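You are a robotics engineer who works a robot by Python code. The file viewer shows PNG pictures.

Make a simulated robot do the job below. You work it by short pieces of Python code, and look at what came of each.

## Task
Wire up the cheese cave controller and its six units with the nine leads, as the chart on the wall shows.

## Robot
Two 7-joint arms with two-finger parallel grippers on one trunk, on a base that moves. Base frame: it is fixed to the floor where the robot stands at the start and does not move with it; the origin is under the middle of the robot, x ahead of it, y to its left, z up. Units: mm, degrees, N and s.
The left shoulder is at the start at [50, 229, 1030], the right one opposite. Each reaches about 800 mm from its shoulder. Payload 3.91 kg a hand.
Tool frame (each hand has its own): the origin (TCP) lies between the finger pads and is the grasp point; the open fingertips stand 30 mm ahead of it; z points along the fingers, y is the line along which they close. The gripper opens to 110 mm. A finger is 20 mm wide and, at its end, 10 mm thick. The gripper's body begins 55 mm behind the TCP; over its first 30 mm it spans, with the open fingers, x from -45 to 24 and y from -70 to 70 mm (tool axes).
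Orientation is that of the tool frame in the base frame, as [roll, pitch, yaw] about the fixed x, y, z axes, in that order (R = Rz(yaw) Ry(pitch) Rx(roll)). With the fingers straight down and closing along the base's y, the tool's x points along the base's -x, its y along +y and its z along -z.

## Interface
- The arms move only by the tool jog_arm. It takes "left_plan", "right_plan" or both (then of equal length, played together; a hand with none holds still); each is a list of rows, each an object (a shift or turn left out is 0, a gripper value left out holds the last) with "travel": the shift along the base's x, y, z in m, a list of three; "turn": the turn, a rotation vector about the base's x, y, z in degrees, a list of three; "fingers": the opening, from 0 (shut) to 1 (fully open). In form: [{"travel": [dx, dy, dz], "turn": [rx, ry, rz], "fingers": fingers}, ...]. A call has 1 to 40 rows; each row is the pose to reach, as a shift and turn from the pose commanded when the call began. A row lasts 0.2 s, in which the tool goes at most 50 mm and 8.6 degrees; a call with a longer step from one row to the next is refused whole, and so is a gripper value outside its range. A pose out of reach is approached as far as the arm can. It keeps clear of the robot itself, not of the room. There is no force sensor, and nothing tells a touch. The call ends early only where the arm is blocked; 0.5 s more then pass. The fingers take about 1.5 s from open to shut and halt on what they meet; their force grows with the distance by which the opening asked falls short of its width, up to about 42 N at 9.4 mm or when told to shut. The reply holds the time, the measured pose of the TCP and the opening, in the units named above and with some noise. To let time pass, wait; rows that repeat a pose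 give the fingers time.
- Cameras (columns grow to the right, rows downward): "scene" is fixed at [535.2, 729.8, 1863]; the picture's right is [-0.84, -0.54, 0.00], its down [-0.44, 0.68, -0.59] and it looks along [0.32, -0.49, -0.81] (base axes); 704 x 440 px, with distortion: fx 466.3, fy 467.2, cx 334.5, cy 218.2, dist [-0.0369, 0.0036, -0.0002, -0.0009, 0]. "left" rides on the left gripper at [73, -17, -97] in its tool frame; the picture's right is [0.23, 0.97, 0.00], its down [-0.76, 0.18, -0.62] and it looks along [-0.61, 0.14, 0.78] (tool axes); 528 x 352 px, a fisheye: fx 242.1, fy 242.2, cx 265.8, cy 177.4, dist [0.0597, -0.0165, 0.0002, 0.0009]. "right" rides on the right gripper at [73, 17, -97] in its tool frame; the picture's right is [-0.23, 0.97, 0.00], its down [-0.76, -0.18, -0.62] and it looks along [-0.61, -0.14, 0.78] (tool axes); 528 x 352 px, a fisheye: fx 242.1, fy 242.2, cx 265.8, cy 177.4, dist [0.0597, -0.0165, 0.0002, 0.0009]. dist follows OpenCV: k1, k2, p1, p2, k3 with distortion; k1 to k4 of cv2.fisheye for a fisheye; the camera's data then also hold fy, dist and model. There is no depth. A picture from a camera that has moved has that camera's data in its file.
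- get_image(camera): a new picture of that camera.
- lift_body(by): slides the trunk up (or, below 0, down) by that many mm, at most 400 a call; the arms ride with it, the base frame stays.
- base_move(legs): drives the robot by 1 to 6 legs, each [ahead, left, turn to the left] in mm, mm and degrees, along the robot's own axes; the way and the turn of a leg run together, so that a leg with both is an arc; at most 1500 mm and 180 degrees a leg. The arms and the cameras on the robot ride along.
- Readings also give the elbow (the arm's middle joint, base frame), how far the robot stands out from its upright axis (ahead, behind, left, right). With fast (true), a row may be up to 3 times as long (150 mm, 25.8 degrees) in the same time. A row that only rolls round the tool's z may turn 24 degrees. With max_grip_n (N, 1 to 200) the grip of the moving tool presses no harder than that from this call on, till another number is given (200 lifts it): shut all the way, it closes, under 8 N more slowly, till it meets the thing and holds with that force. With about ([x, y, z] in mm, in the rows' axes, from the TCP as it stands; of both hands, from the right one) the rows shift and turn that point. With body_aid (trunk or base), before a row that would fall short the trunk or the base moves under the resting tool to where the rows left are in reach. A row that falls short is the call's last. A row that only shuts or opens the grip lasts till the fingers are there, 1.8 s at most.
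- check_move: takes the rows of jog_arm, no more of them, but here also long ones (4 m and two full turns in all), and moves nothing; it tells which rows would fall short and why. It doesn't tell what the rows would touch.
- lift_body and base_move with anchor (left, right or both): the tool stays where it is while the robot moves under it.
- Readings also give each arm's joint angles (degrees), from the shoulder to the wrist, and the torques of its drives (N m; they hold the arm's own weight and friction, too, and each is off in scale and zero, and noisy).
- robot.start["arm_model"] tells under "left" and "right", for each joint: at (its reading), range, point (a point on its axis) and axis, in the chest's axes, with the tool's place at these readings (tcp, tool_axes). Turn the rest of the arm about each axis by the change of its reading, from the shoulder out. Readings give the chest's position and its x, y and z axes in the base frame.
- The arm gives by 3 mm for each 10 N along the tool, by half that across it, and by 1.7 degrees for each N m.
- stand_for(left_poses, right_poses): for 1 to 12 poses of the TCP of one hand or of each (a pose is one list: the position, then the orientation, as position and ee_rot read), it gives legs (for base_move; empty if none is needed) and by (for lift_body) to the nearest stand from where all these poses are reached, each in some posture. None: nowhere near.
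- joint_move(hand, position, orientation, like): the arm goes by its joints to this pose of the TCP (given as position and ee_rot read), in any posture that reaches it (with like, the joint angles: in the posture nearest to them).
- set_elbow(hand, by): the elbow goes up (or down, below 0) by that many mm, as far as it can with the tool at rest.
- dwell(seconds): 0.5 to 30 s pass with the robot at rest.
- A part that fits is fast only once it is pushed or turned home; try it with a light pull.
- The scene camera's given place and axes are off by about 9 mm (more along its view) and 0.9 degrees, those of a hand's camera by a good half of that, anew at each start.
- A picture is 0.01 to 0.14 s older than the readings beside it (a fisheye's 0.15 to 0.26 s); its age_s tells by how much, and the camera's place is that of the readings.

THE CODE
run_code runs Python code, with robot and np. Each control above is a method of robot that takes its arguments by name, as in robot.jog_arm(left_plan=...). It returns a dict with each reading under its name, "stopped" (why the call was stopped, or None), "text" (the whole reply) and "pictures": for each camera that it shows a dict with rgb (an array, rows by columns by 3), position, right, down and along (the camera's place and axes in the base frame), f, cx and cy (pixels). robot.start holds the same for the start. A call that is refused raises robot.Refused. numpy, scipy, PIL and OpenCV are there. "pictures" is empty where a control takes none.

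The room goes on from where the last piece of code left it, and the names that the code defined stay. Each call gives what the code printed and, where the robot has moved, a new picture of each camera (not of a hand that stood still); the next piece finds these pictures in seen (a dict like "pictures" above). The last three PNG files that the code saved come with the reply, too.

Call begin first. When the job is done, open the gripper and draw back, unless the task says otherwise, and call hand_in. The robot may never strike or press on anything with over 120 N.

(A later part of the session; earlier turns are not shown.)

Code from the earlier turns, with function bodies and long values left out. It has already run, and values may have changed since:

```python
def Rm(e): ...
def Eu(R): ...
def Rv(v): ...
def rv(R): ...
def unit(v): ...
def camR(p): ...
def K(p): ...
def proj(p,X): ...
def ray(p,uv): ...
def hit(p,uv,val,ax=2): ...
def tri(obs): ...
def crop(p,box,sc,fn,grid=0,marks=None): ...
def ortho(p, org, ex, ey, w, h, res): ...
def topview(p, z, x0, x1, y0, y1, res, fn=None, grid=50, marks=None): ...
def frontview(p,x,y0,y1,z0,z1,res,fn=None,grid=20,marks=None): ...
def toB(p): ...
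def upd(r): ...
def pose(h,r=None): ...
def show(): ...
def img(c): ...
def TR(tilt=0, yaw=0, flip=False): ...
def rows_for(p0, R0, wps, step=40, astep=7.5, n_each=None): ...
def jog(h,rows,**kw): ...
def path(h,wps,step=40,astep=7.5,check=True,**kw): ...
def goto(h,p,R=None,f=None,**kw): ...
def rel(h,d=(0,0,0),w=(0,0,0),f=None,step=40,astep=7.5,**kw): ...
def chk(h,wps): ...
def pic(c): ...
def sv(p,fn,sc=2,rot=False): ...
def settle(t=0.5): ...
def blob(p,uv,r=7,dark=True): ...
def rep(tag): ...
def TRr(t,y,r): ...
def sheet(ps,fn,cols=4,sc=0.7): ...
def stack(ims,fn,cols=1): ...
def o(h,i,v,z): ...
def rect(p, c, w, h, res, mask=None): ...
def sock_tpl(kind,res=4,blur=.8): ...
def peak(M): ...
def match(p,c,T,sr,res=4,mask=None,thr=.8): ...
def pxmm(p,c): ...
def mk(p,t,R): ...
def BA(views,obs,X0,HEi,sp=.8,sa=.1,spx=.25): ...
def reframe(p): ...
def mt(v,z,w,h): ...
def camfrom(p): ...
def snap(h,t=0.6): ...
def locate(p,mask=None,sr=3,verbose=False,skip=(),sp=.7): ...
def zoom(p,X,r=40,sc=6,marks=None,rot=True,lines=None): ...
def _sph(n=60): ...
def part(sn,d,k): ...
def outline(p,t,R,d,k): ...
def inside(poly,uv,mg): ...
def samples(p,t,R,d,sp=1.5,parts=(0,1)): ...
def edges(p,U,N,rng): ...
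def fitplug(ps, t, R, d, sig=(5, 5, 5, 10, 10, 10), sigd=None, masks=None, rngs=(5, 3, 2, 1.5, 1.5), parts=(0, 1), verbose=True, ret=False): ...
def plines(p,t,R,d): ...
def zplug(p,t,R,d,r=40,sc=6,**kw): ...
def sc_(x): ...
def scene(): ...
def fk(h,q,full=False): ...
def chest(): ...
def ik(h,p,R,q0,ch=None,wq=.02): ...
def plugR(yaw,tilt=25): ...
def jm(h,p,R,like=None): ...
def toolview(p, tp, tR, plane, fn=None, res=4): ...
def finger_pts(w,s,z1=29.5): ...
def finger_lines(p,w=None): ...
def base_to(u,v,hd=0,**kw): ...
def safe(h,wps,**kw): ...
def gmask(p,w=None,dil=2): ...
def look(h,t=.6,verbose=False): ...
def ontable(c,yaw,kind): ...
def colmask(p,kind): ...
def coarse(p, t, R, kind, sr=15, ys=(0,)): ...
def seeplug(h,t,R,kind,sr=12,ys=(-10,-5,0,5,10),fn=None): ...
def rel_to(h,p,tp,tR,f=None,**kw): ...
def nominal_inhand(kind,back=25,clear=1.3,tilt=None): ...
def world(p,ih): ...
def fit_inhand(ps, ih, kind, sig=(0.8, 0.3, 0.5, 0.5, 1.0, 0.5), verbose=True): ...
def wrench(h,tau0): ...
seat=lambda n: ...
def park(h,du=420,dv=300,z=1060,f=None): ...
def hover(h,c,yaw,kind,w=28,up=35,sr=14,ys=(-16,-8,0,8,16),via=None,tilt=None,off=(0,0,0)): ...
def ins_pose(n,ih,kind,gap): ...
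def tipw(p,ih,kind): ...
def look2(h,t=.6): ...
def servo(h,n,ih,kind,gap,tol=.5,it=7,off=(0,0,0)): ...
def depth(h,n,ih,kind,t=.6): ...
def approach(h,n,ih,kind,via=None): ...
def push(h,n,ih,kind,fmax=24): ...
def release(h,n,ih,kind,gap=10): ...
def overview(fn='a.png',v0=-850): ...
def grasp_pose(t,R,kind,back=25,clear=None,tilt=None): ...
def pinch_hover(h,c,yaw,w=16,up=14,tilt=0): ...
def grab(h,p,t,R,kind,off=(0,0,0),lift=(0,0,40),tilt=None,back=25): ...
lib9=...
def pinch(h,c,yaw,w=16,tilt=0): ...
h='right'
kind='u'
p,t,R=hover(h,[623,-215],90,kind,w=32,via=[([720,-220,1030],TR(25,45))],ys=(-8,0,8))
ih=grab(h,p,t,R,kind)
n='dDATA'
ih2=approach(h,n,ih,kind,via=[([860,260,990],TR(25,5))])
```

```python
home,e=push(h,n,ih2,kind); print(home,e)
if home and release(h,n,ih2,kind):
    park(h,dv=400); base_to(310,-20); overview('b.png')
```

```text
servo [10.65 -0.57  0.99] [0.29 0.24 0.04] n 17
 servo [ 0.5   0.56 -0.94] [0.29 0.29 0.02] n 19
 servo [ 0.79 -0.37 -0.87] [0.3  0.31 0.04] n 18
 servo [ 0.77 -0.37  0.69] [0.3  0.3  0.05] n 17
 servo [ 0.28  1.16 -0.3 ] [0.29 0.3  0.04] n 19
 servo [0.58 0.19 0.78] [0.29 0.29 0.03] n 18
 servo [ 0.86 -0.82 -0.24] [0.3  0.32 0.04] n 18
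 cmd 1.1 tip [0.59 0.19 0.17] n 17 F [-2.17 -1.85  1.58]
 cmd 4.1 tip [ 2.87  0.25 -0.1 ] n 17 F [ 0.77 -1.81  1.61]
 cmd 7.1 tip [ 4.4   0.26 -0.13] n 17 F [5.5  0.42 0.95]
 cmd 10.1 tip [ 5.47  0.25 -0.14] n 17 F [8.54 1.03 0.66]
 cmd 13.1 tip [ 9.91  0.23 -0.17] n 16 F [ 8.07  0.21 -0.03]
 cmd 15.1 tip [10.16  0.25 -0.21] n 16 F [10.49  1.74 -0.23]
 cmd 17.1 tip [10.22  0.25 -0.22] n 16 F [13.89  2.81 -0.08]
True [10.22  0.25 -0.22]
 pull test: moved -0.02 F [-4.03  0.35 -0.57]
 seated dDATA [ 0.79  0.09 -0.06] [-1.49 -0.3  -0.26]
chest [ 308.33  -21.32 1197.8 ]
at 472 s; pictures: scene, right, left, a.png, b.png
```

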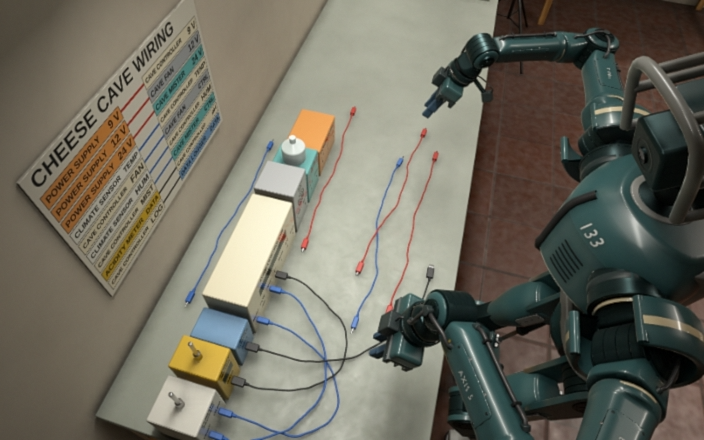

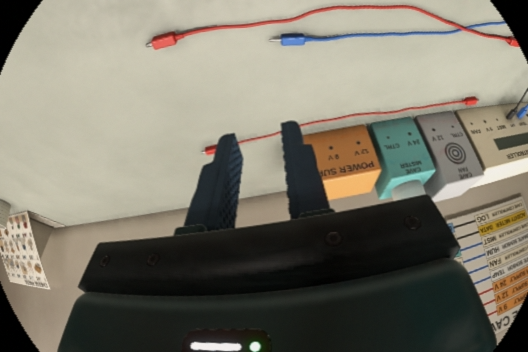

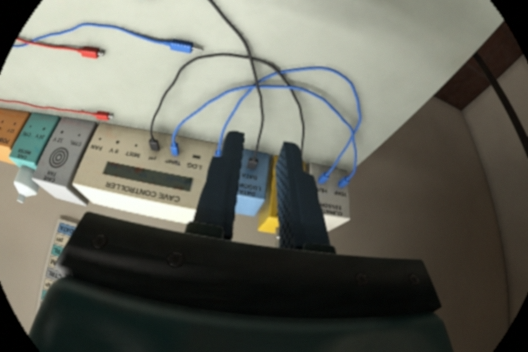

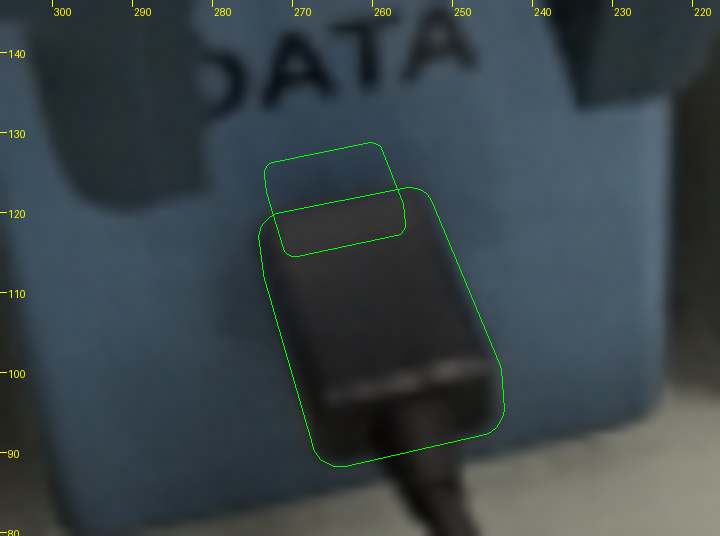

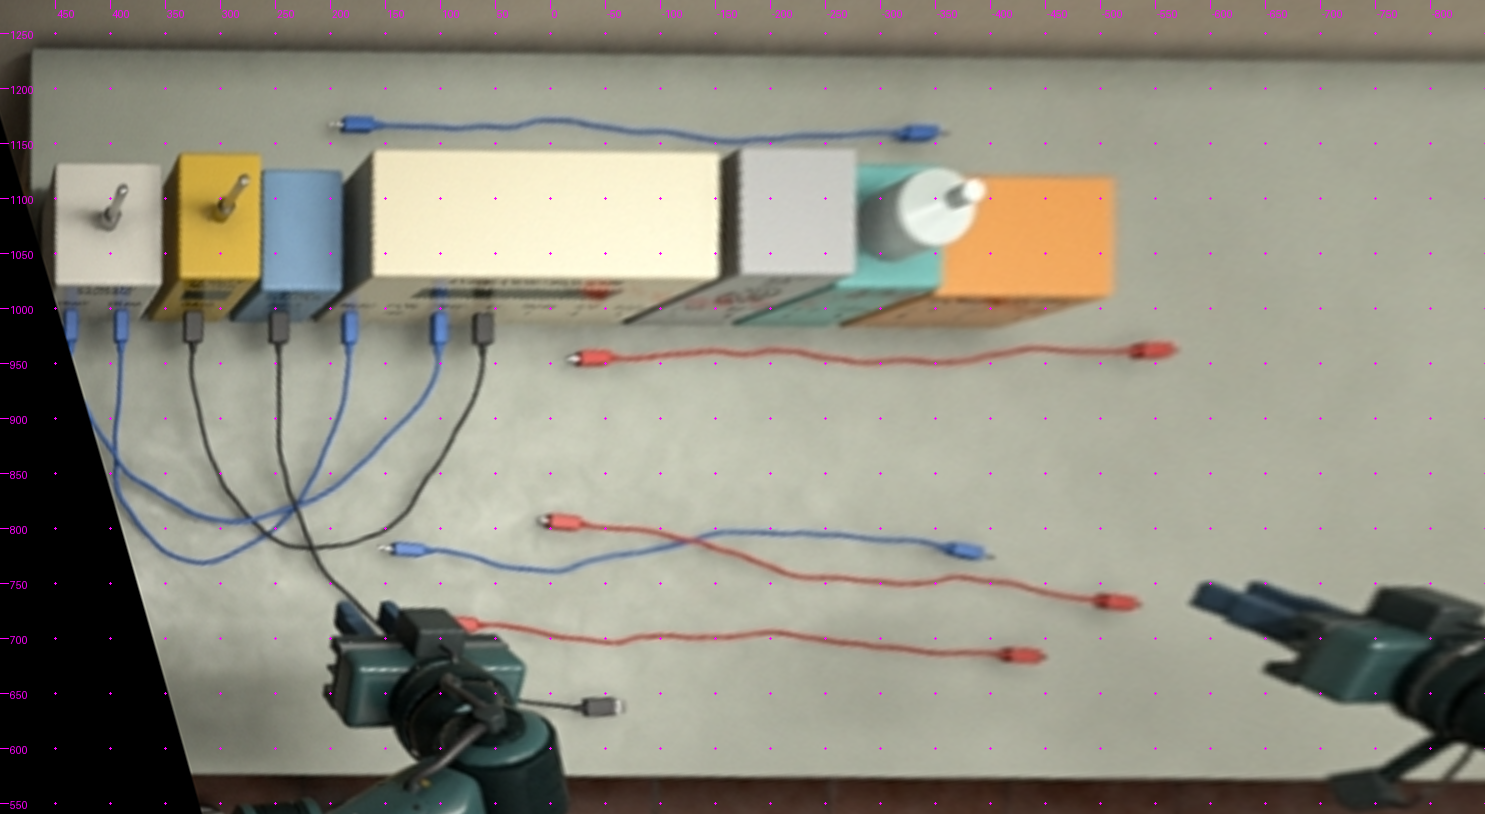

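```python
lib9=lib9.replace("tol=.65,it=7","tol=.75,it=8").replace("        if abs(d[0])<.8: d[0]=0\n","        if abs(d[0])<.8: d[0]=0\n        if np.linalg.norm(d)<2.5: d*=.7\n")
exec(lib9)
h='left';kind='u'
p,t,R=hover(h,[638,-44],-90,kind,w=32,via=[([680,80,1030],TR(25,-50))],ys=(-8,0,8))
ih=grab(h,p,t,R,kind,lift=(0,6,40))
safe(h,[([720,30,990],TR(25,-55)),([790,140,1000],TR(25,-15))],step=25)
base_to(365,-20)
n='cLOG'
ih2=approach(h,n,ih,kind,via=[([890,156,985],TR(25,0))])
```

```text
plug [638.18 -57.78 864.7 ] yaw -87.6 score 0.37 loc 0 tcp [639.12 -29.07 926.85]
plug [639.47 -55.92 864.7 ] yaw -88.1 score 0.35 loc 0 tcp [636.97 -29.75 910.48]
plug [639.82 -56.92 864.7 ] yaw -87.5 score 0.0 loc 0 tcp [639.04 -27.82 898.78]
plug [639.06 -61.52 864.69] yaw -87.5 score 0.0 loc 0 tcp [637.79 -30.16 891.73]
plug [638.79 -62.49 864.69] yaw -87.8 score 0.0 loc 0 tcp [637.46 -32.42 892.38]
plug [639.07 -60.82 864.69] yaw -87.3 score 0.0 loc 0 tcp [638.27 -32.76 891.45]
residual [-0.34 -0.53  0.42] turn 0.6
opening 15.7
in hand shift [-0.31 -0.19 -0.45] turn [-0.01 -0.25  0.06]
chest [ 363.59  -18.97 1196.6 ]
in hand shift [-0.04  0.03 -0.05] turn [-0.   -0.01 -0.02]
at 492 s; pictures: scene, right, left, a.png, b.png, c.png
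```

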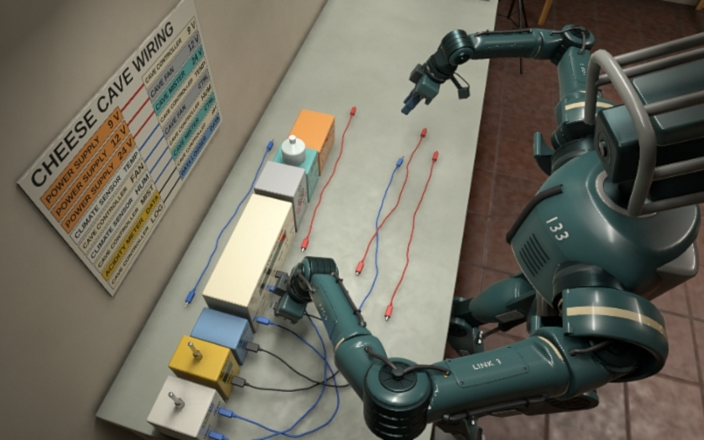

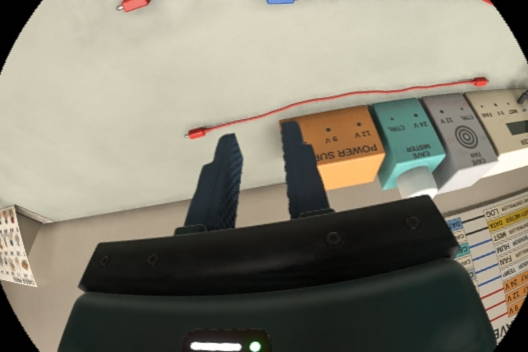

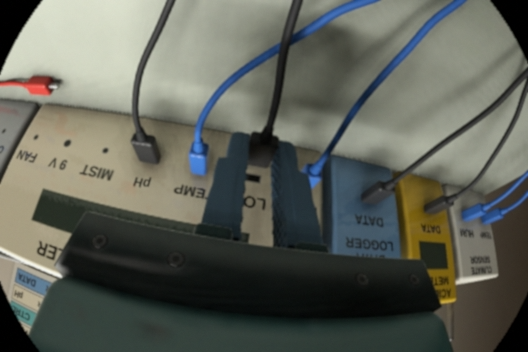

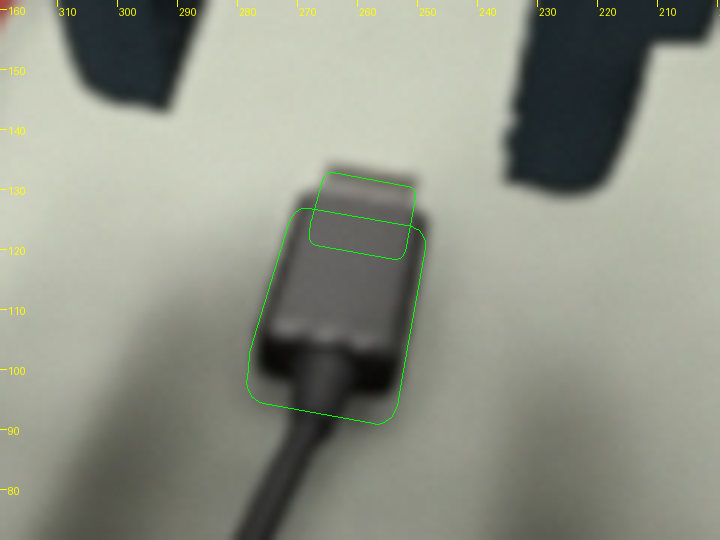

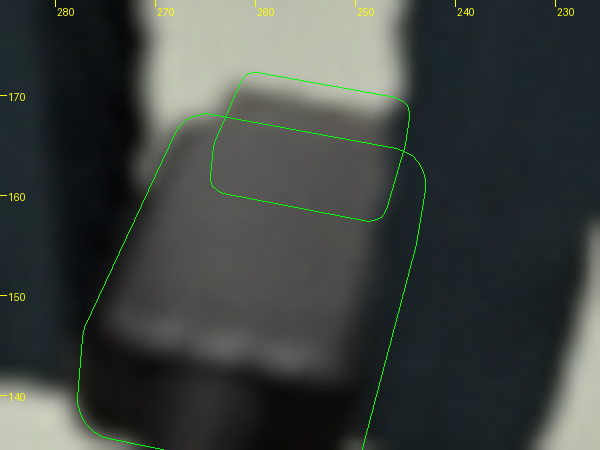

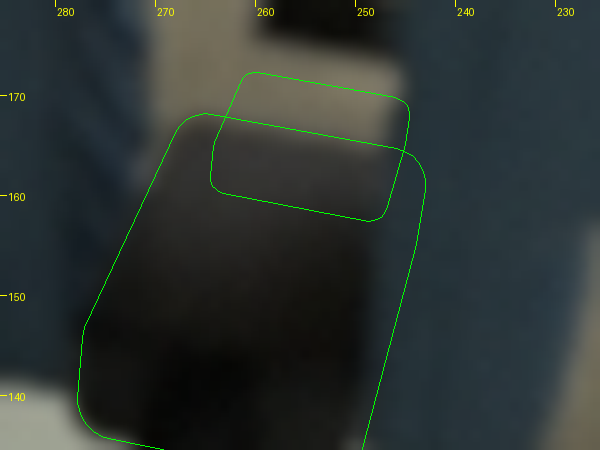

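```python
def colmask(p,kind):
    a=p['rgb'].astype(float); r,g,b=a[...,0],a[...,1],a[...,2]
    if kind=='j': return (b-r>.3*b)&(b>25)&(b-g>.18*b)
    if kind=='b': return (r-g>.4*r)&(r>30)&(abs(g-b)<.2*r)
    return (a.max(2)<115)&(a.max(2)-a.min(2)<22)
home,e=push(h,n,ih2,kind); print(home,e)
if home and release(h,n,ih2,kind,gap=9):
    park(h,dv=400); overview('b.png')
```

```text
servo [11.87  0.66 -0.77] [0.2  0.31 0.05] n 19
 servo [-1.42 -1.64 -0.62] [0.21 0.27 0.03] n 18
 servo [-0.66 -0.29 -0.43] [0.21 0.25 0.06] n 19
 cmd 2.7 tip [ 2.26  0.17 -0.08] n 18 F [ 0.24 -0.9   2.41]
 cmd 5.7 tip [ 3.91 -0.03 -0.11] n 17 F [ 4.71 -1.53  2.05]
 cmd 8.7 tip [ 5.25 -0.23 -0.12] n 18 F [ 8.16 -0.77  1.56]
 cmd 11.7 tip [ 6.36 -0.31 -0.15] n 17 F [11.92 -0.33  1.39]
 cmd 14.7 tip [10.39 -0.46 -0.21] n 17 F [10.35 -0.43  1.92]
 cmd 16.7 tip [10.45 -0.47 -0.23] n 17 F [15.44  0.06  1.01]
True [10.45 -0.47 -0.23]
 pull test: moved -0.04 F [-1.31  1.18 -0.74]
 seated cLOG [ 0.8   0.02 -0.1 ] [ 1.65 -0.06  0.3 ]
at 511 s; pictures: scene, left, a.png, b.png
```

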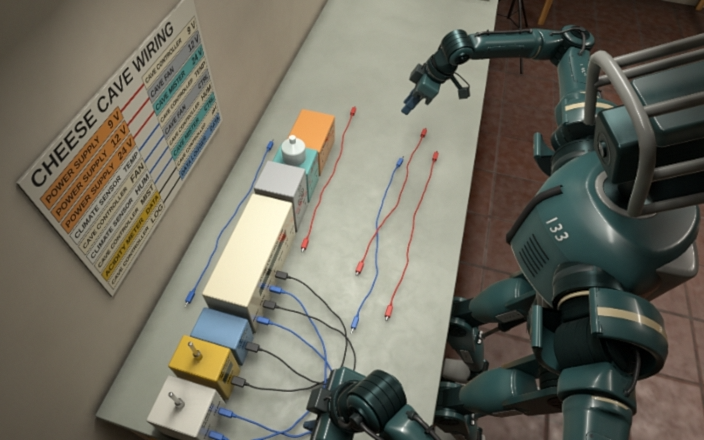

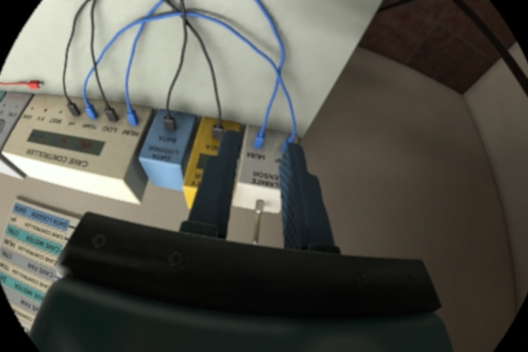

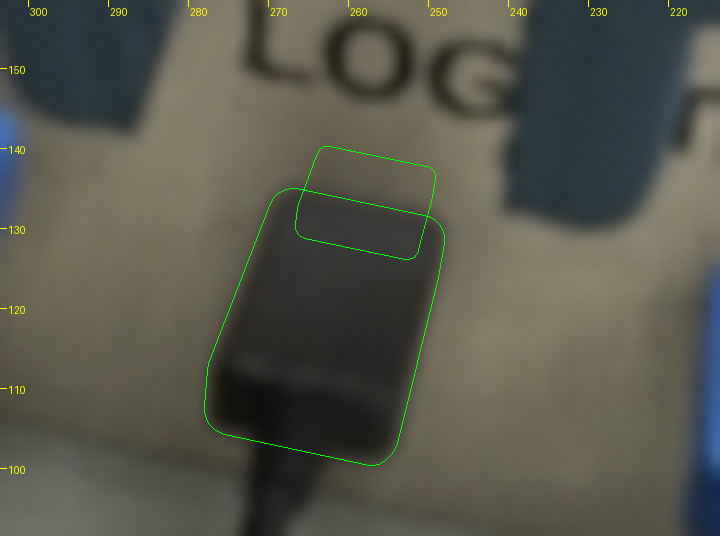

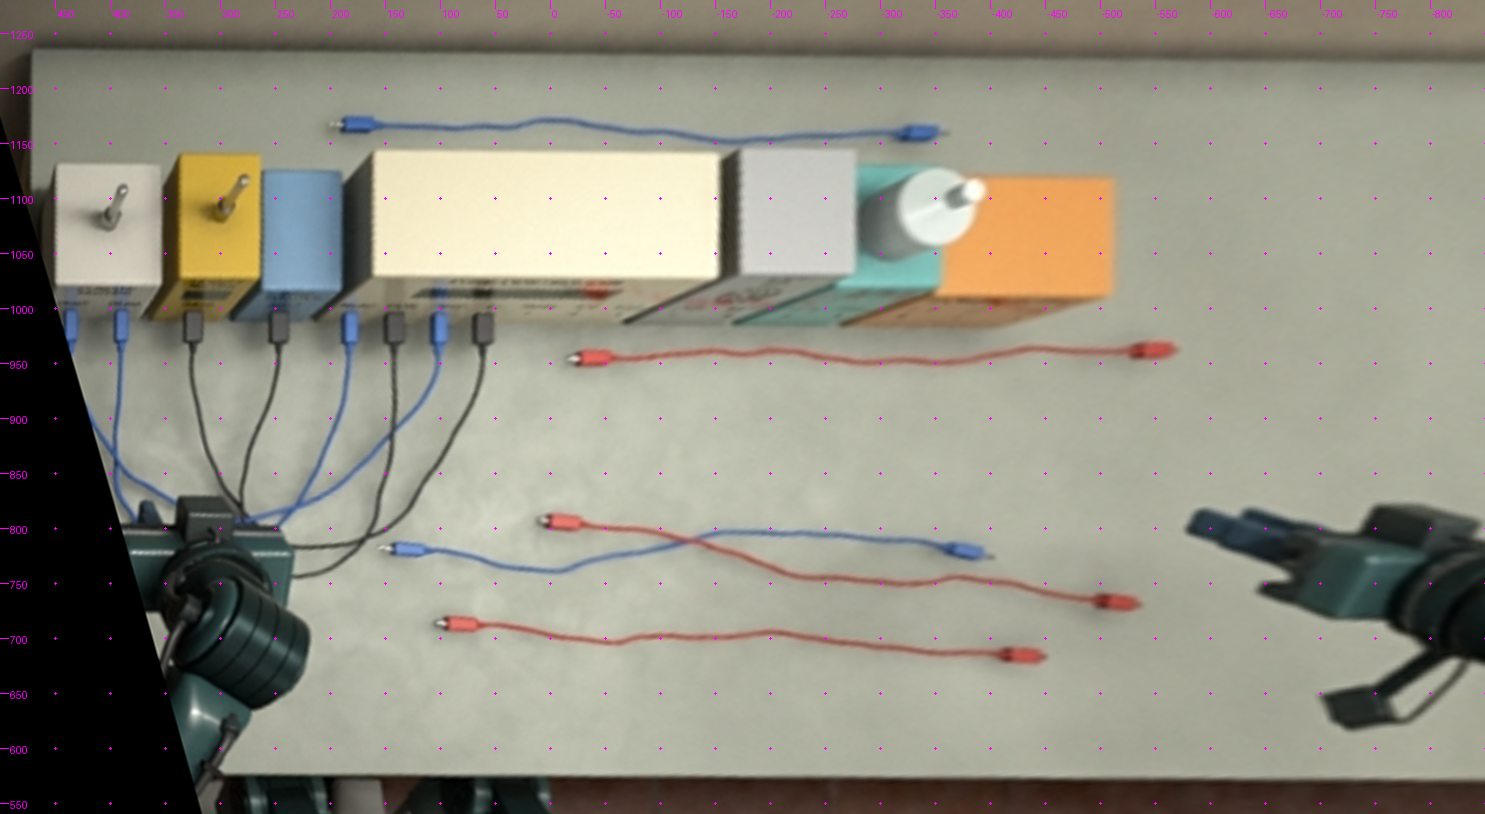

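```python
park('left',dv=250); park('right',dv=300); base_to(370,-620)
h='left';kind='b'
p,t,R=hover(h,[961,-548],-88,kind,w=30,via=[([880,-480,1060],TR(25,-50))],ys=(-8,0,8),up=45); show()
```

```text
STOPPED stopped in leg 1: the robot was blocked (the scanner: something stands in the base's way); the commanded pose is now the measured one
chest [ 367.58 -278.63 1195.8 ]
Traceback (most recent call last):
  File "code68", line 4, in <module>
    p,t,R=hover(h,[961,-548],-88,kind,w=30,via=[([880,-480,1060],TR(25,-50))],ys=(-8,0,8),up=45); show()
          ~~~~~^^^^^^^^^^^^^^^^^^^^^^^^^^^^^^^^^^^^^^^^^^^^^^^^^^^^^^^^^^^^^^^^^^^^^^^^^^^^^^^^^
RuntimeError: left hand would fall short: row 13, 14, 15, 16, 17, 18 (row 13: joint 2 at its end (1 is at the shoulder); short by 12.0 mm and 4.0 degrees; no clear posture reaches the last pose from here; it does with the base 200.0 mm ahead and 0.0 to the left; with body_aid the robot looks for a place from which the rows are in reach)
at 520 s; pictures: scene, right, left
```

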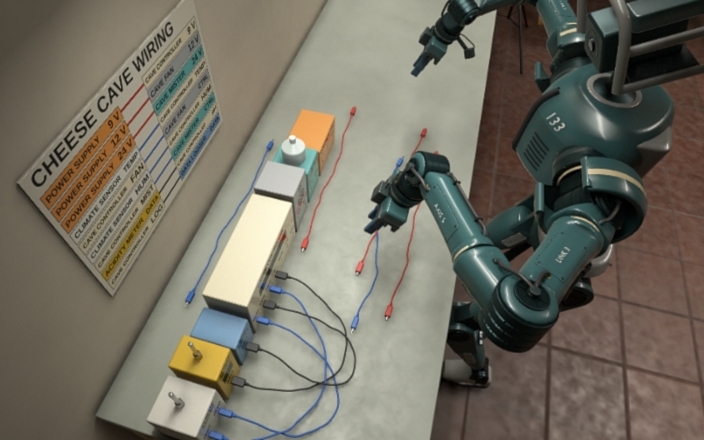

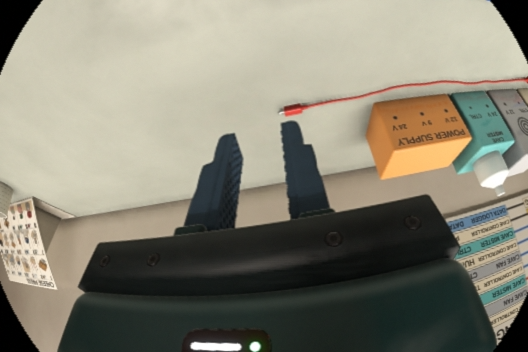

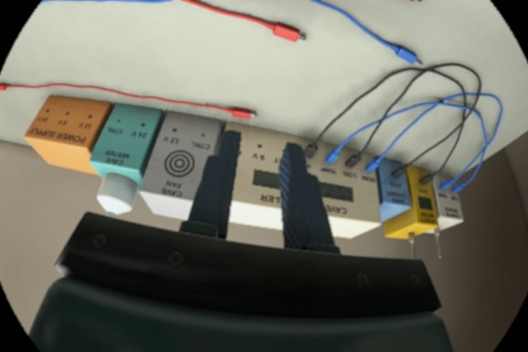

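```python
show(); base_to(330,-275)
safe('right',[([620,-650,1080],TR(0,-30)),([520,-700,1080],TR(-25,-30))])
p=snap('right'); sv(p,'a.png',2,True); topview(p,0,-100,900,-1400,0,.8,'b.png',grid=100)
```

```text
left [ 781.89  -25.64 1060.6 ] [ 179.6    24.6  -179.63] open 25.6 q [120.1, 63.0, -115.5, 129.7, 78.3, -72.5, 66.8] elb [ 542.62  223.97 1267.3 ]
right [ 786.76 -579.27 1060.9 ] [-180.     24.9  -179.83] open 26.5 q [100.6, 79.3, -93.3, 129.9, 76.4, -79.0, 53.3] elb [ 507.18 -802.32 1209.8 ]
base [ 365.8  -276.14] 1.77 chest [ 367.58 -278.63 1195.8 ] out [444.0, 295.0, 563.0, 593.0] t 519.9
chest [ 329.39 -273.14 1195.1 ]
at 525 s; pictures: scene, right, left, a.png, b.png
```

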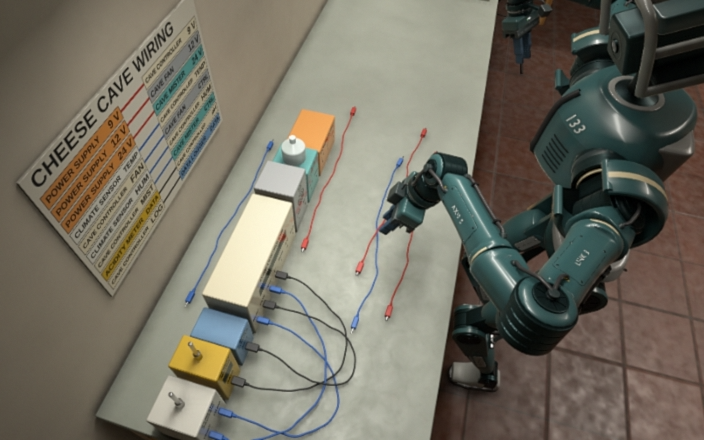

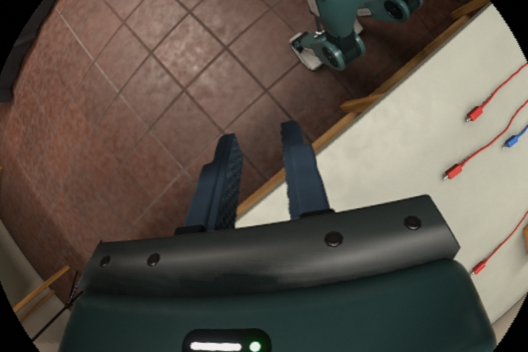

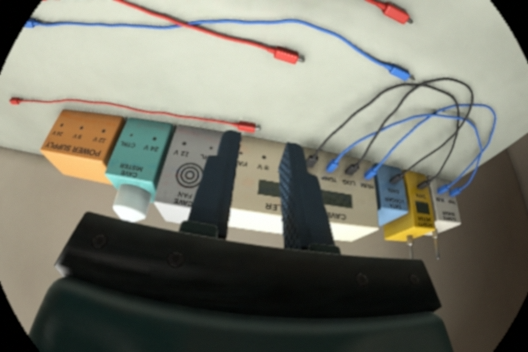

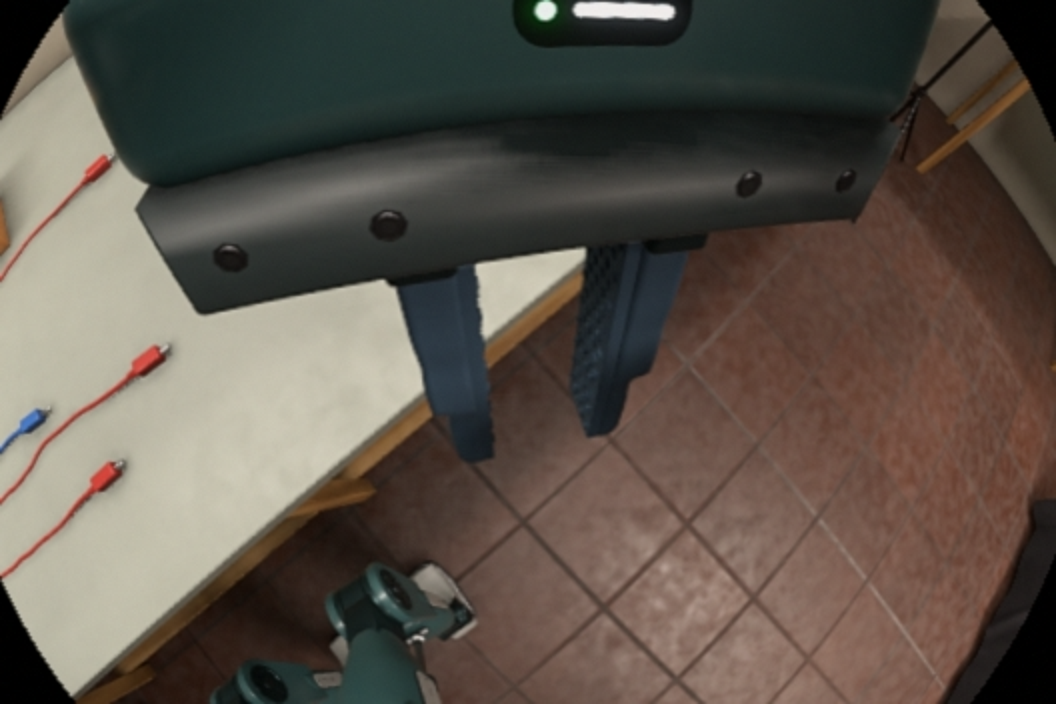

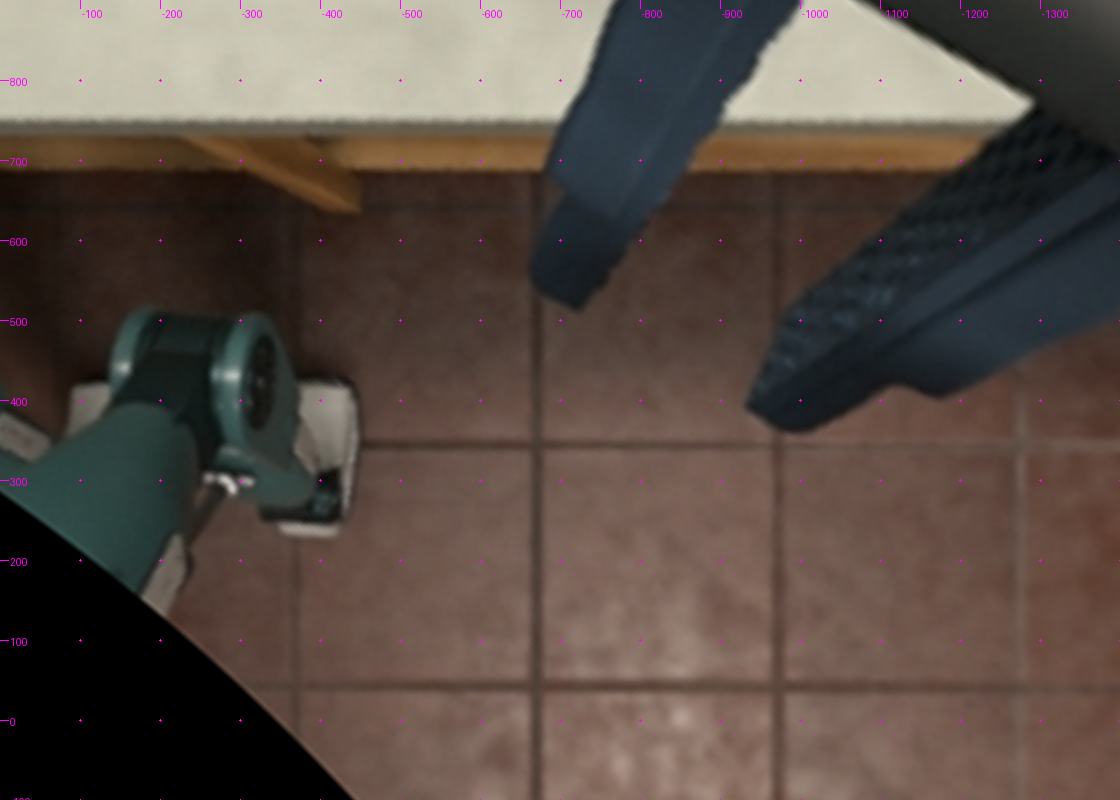

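```python
safe('right',[([620,-650,1080],TR(0,-30)),([750,-570,1060],TR(25,0))])
base_to(310,-280); base_to(310,-660); base_to(365,-660)
h='left';kind='b'
p,t,R=hover(h,[961,-548],-88,kind,w=30,via=[([880,-480,1060],TR(25,-50))],ys=(-8,0,8),up=45); show()
```

```text
chest [ 309.38 -281.06 1200.2 ]
chest [ 313.68 -642.68 1200.4 ]
chest [ 365.09 -660.35 1201.2 ]
plug [ 966.11 -565.53  866.9 ] yaw -88.6 score 0.83 loc 0 tcp [ 961.42 -532.95  937.37]
left [ 961.29 -533.21  935.8 ] [180.    25.    92.27] open 30.0 q [86.2, 25.1, -101.7, 58.0, 116.8, -64.0, -63.3] elb [ 699.48 -312.34 1173.3 ]
right [ 789.31 -953.7  1058.9 ] [-180.     24.8  -179.53] open 26.5 q [82.9, 74.8, -75.0, 128.3, 73.6, -82.7, 53.6] elb [  520.37 -1183.49  1192.  ]
base [ 365.79 -661.18] 0.77 chest [ 364.46 -660.37 1199.9 ] out [653.0, 295.0, 410.0, 588.0] t 537.0
at 537 s; pictures: scene, right, left, a.png
```

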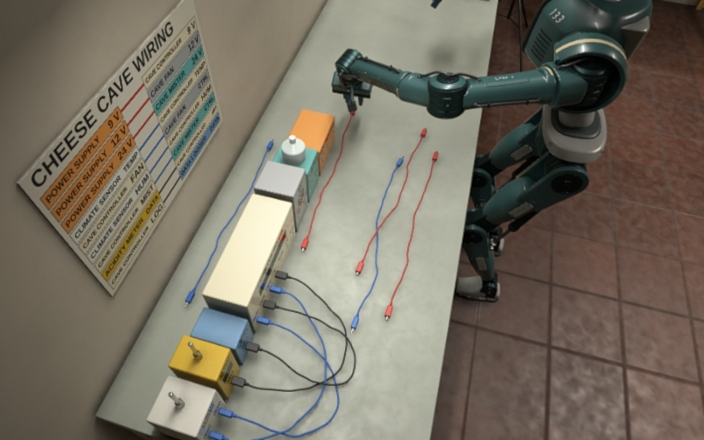

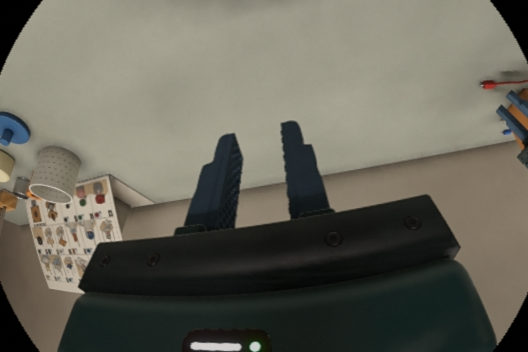

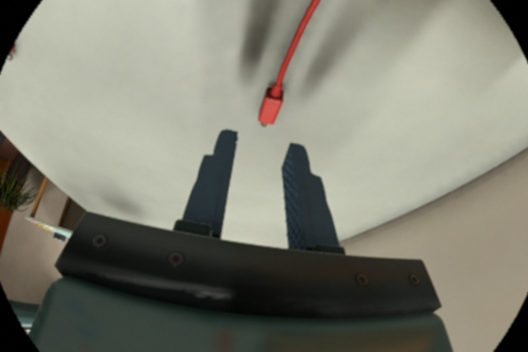

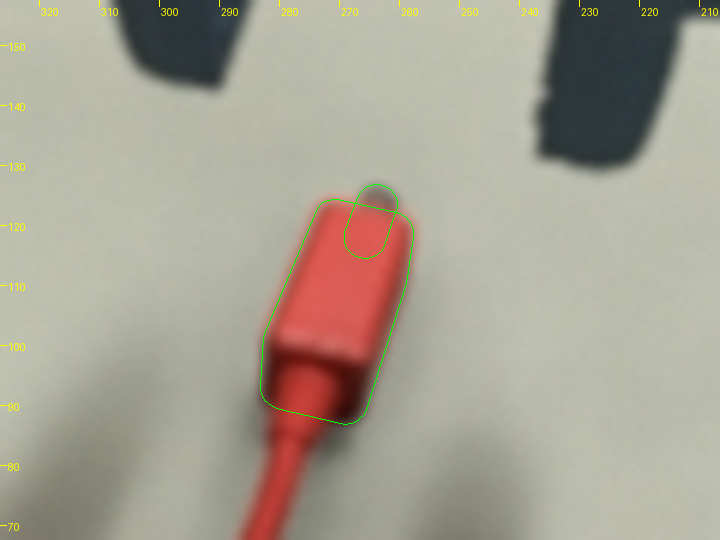

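```python
ih=grab(h,p,t,R,kind,lift=(-20,0,40))
safe(h,[([870,-540,980],TR(25,-80)),([800,-440,1150],TR(45,-70))],step=25)
print(chk(h,[([750,-340,1300],TR(60,-70))])['text']); overview('a.png')
```

```text
plug [ 965.51 -563.46  866.89] yaw -88.2 score 0.81 loc 0 tcp [ 964.9  -536.42  908.09]
plug [ 965.33 -564.75  866.89] yaw -88.5 score 0.0 loc 0 tcp [ 964.4  -535.44  899.19]
plug [ 965.5  -565.13  866.89] yaw -88.3 score 0.0 loc 0 tcp [ 965.77 -536.98  893.69]
plug [ 965.26 -563.84  866.88] yaw -88.0 score 0.0 loc 0 tcp [ 964.02 -536.58  891.59]
plug [ 965.47 -564.29  866.89] yaw -88.2 score 0.0 loc 0 tcp [ 964.86 -534.58  894.34]
residual [ 1.31 -0.31 -1.88] turn 0.4
opening 11.6
in hand shift [ 0.06 -0.01 -0.06] turn [-0.02  0.13  0.02]
every row is in reach
at 549 s; pictures: scene, left, b.png, a.png
```

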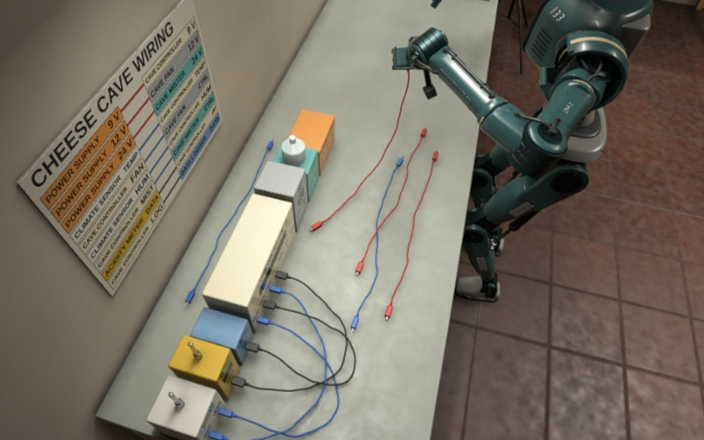

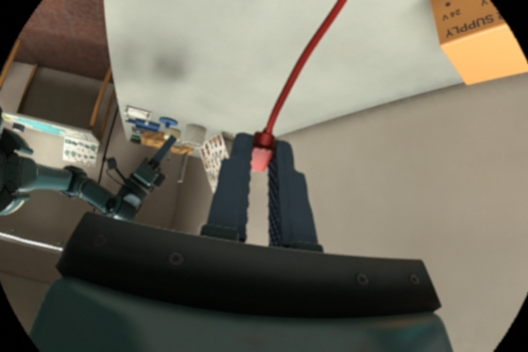

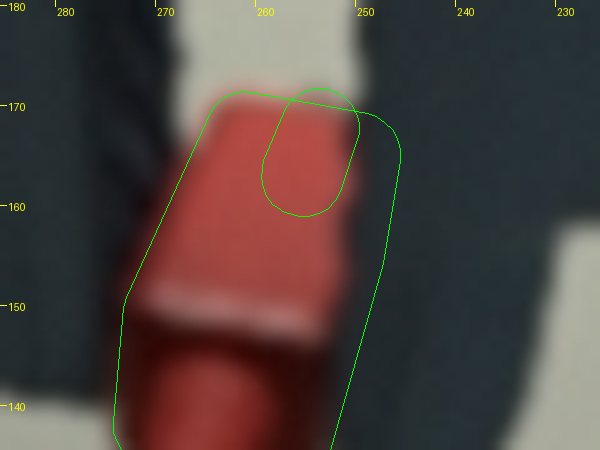

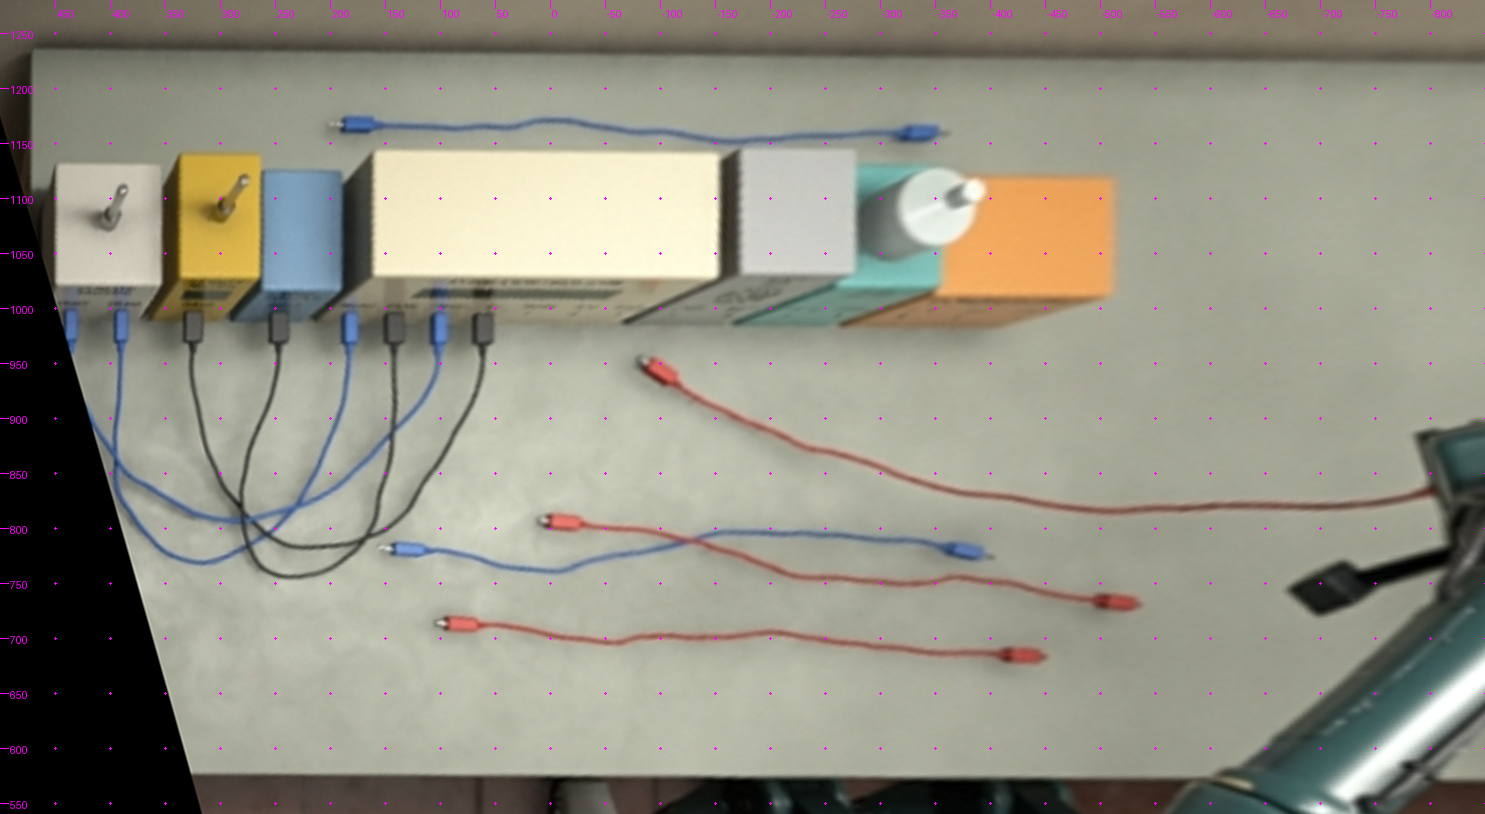

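```python
safe(h,[([760,-400,1240],TR(55,-65))],step=20); settle(); overview('a.png')
safe(h,[([840,-420,1100],TR(40,-50)),([880,-380,1010],TR(25,-25))],step=20)
n='p9V'
ih2=approach(h,n,ih,kind); overview('b.png')
```

```text
in hand shift [0.01 0.01 0.02] turn [-0.    0.    0.01]
at 558 s; pictures: scene, left, a.png, c.png, b.png
```

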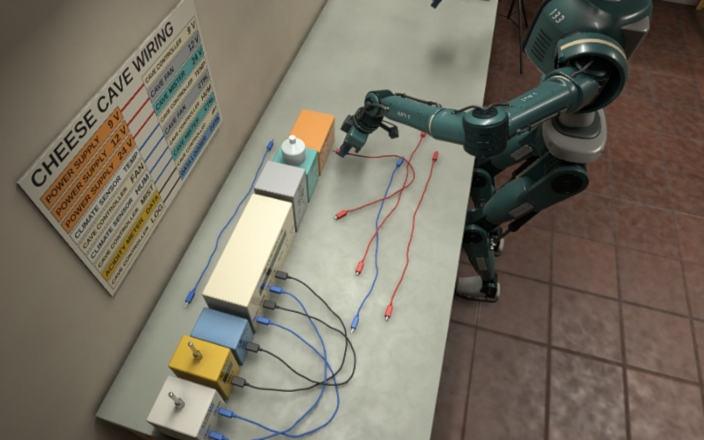

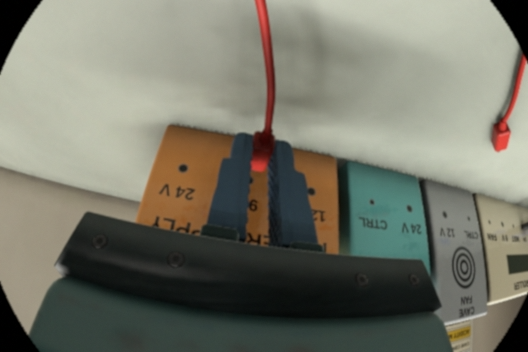

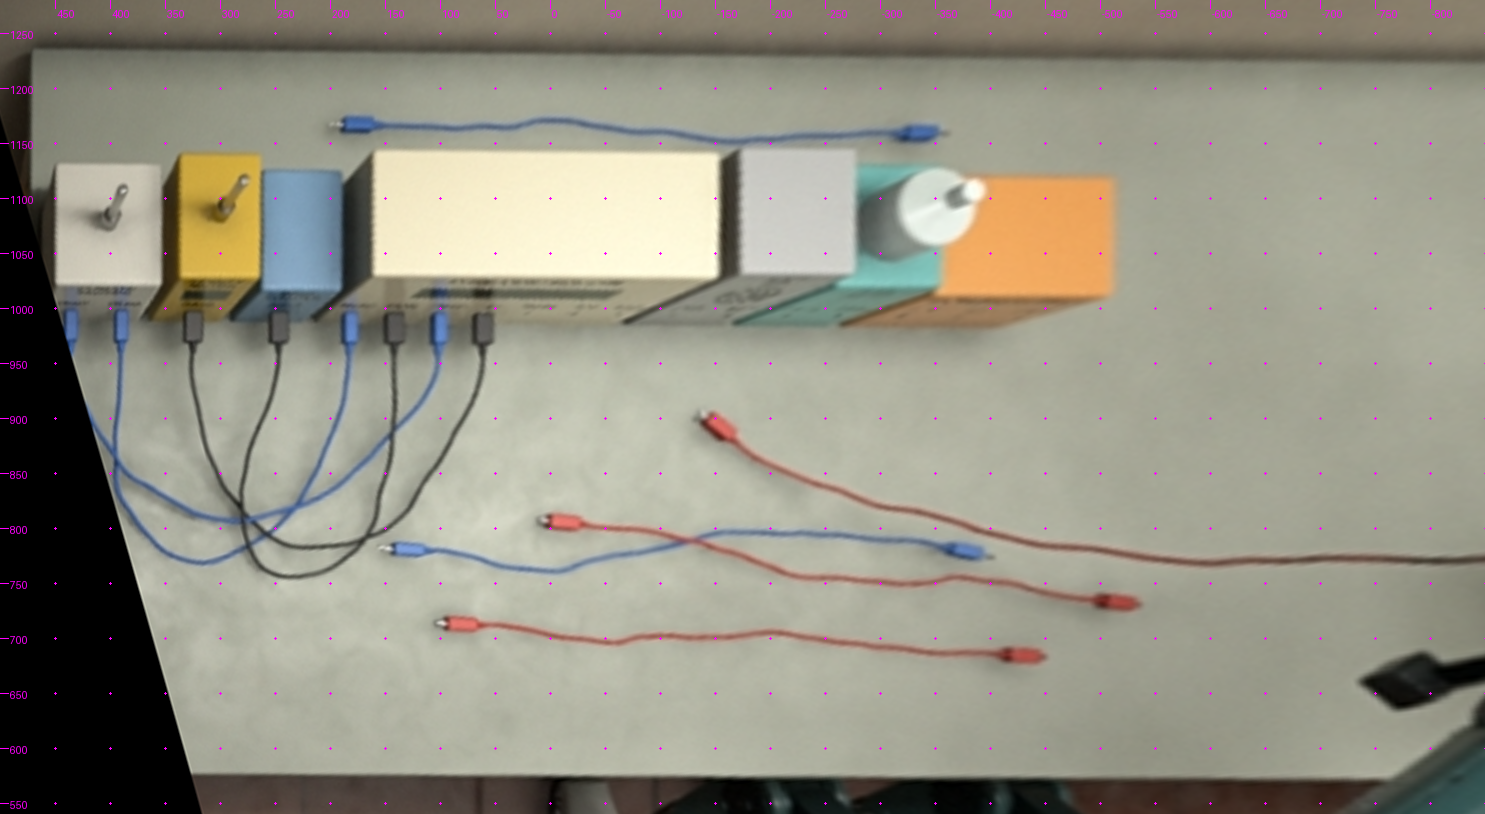

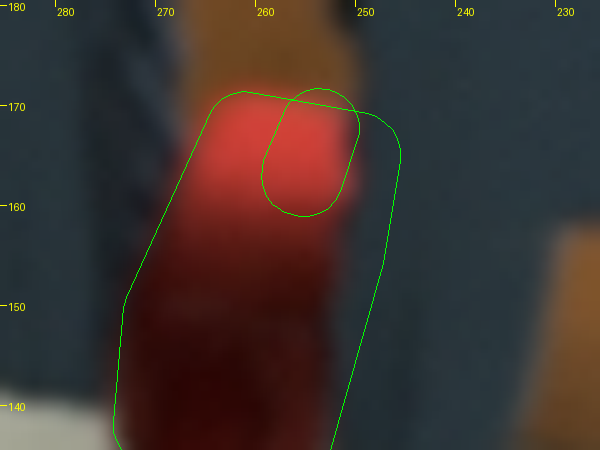

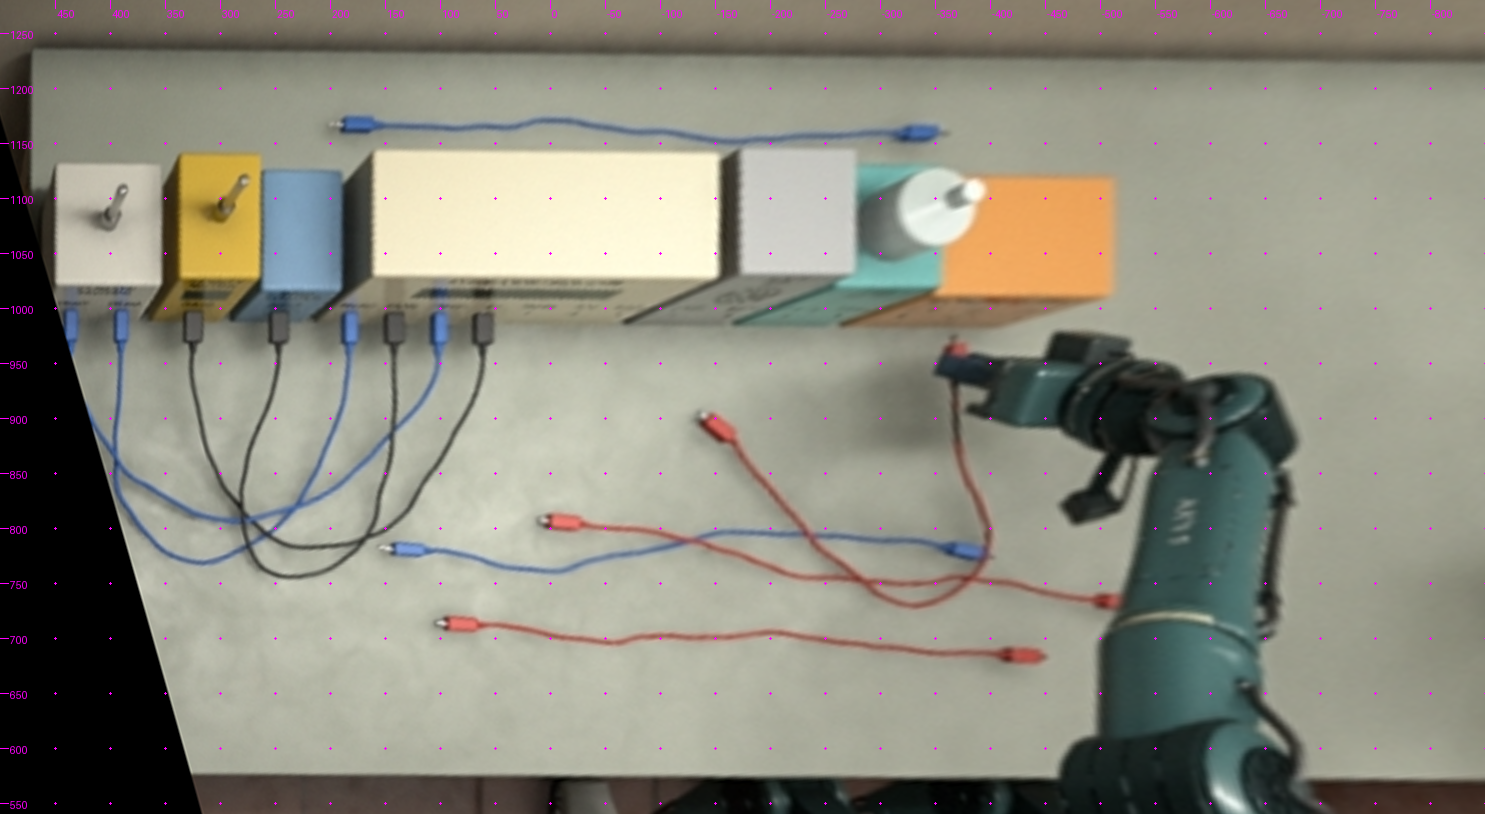

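```python
home,e=push(h,n,ih2,kind); print(home,e)
if home: release(h,n,ih2,kind)
```

```text
servo [11.32 -1.04  1.41] [0.16 0.11 0.34] n 10
 servo [ 0.17  0.83 -0.74] [0.15 0.02 0.32] n 12
 servo [0.16 0.7  0.37] [0.15 0.03 0.31] n 12
 servo [0.17 0.82 0.32] [0.16 0.02 0.36] n 11
 servo [ 0.48 -0.17 -0.68] [0.16 0.01 0.35] n 11
 cmd 1.5 tip [1.04 0.06 0.22] n 11 F [2.85 1.73 2.49]
 cmd 4.5 tip [2.74 0.05 0.22] n 11 F [4.64 1.57 3.39]
 cmd 7.5 tip [ 4.45 -0.01  0.13] n 11 F [7.04 1.32 3.5 ]
 cmd 10.5 tip [ 6.28 -0.01  0.19] n 11 F [11.83  0.57  0.29]
 cmd 13.5 tip [ 9.77 -0.07  0.16] n 11 F [10.45  0.78  2.71]
 cmd 15.5 tip [10.02 -0.08  0.06] n 11 F [14.03  1.21  1.51]
 cmd 17.5 tip [10.06 -0.1   0.05] n 11 F [18.92  2.68  0.83]
True [10.06 -0.1   0.05]
 pull test: moved 0.1 F [-6.16 -1.49  1.76]
 seated p9V [ 0.31  0.07 -0.03] [-0.58  0.23  0.56]
at 578 s; pictures: scene, left, a.png
```

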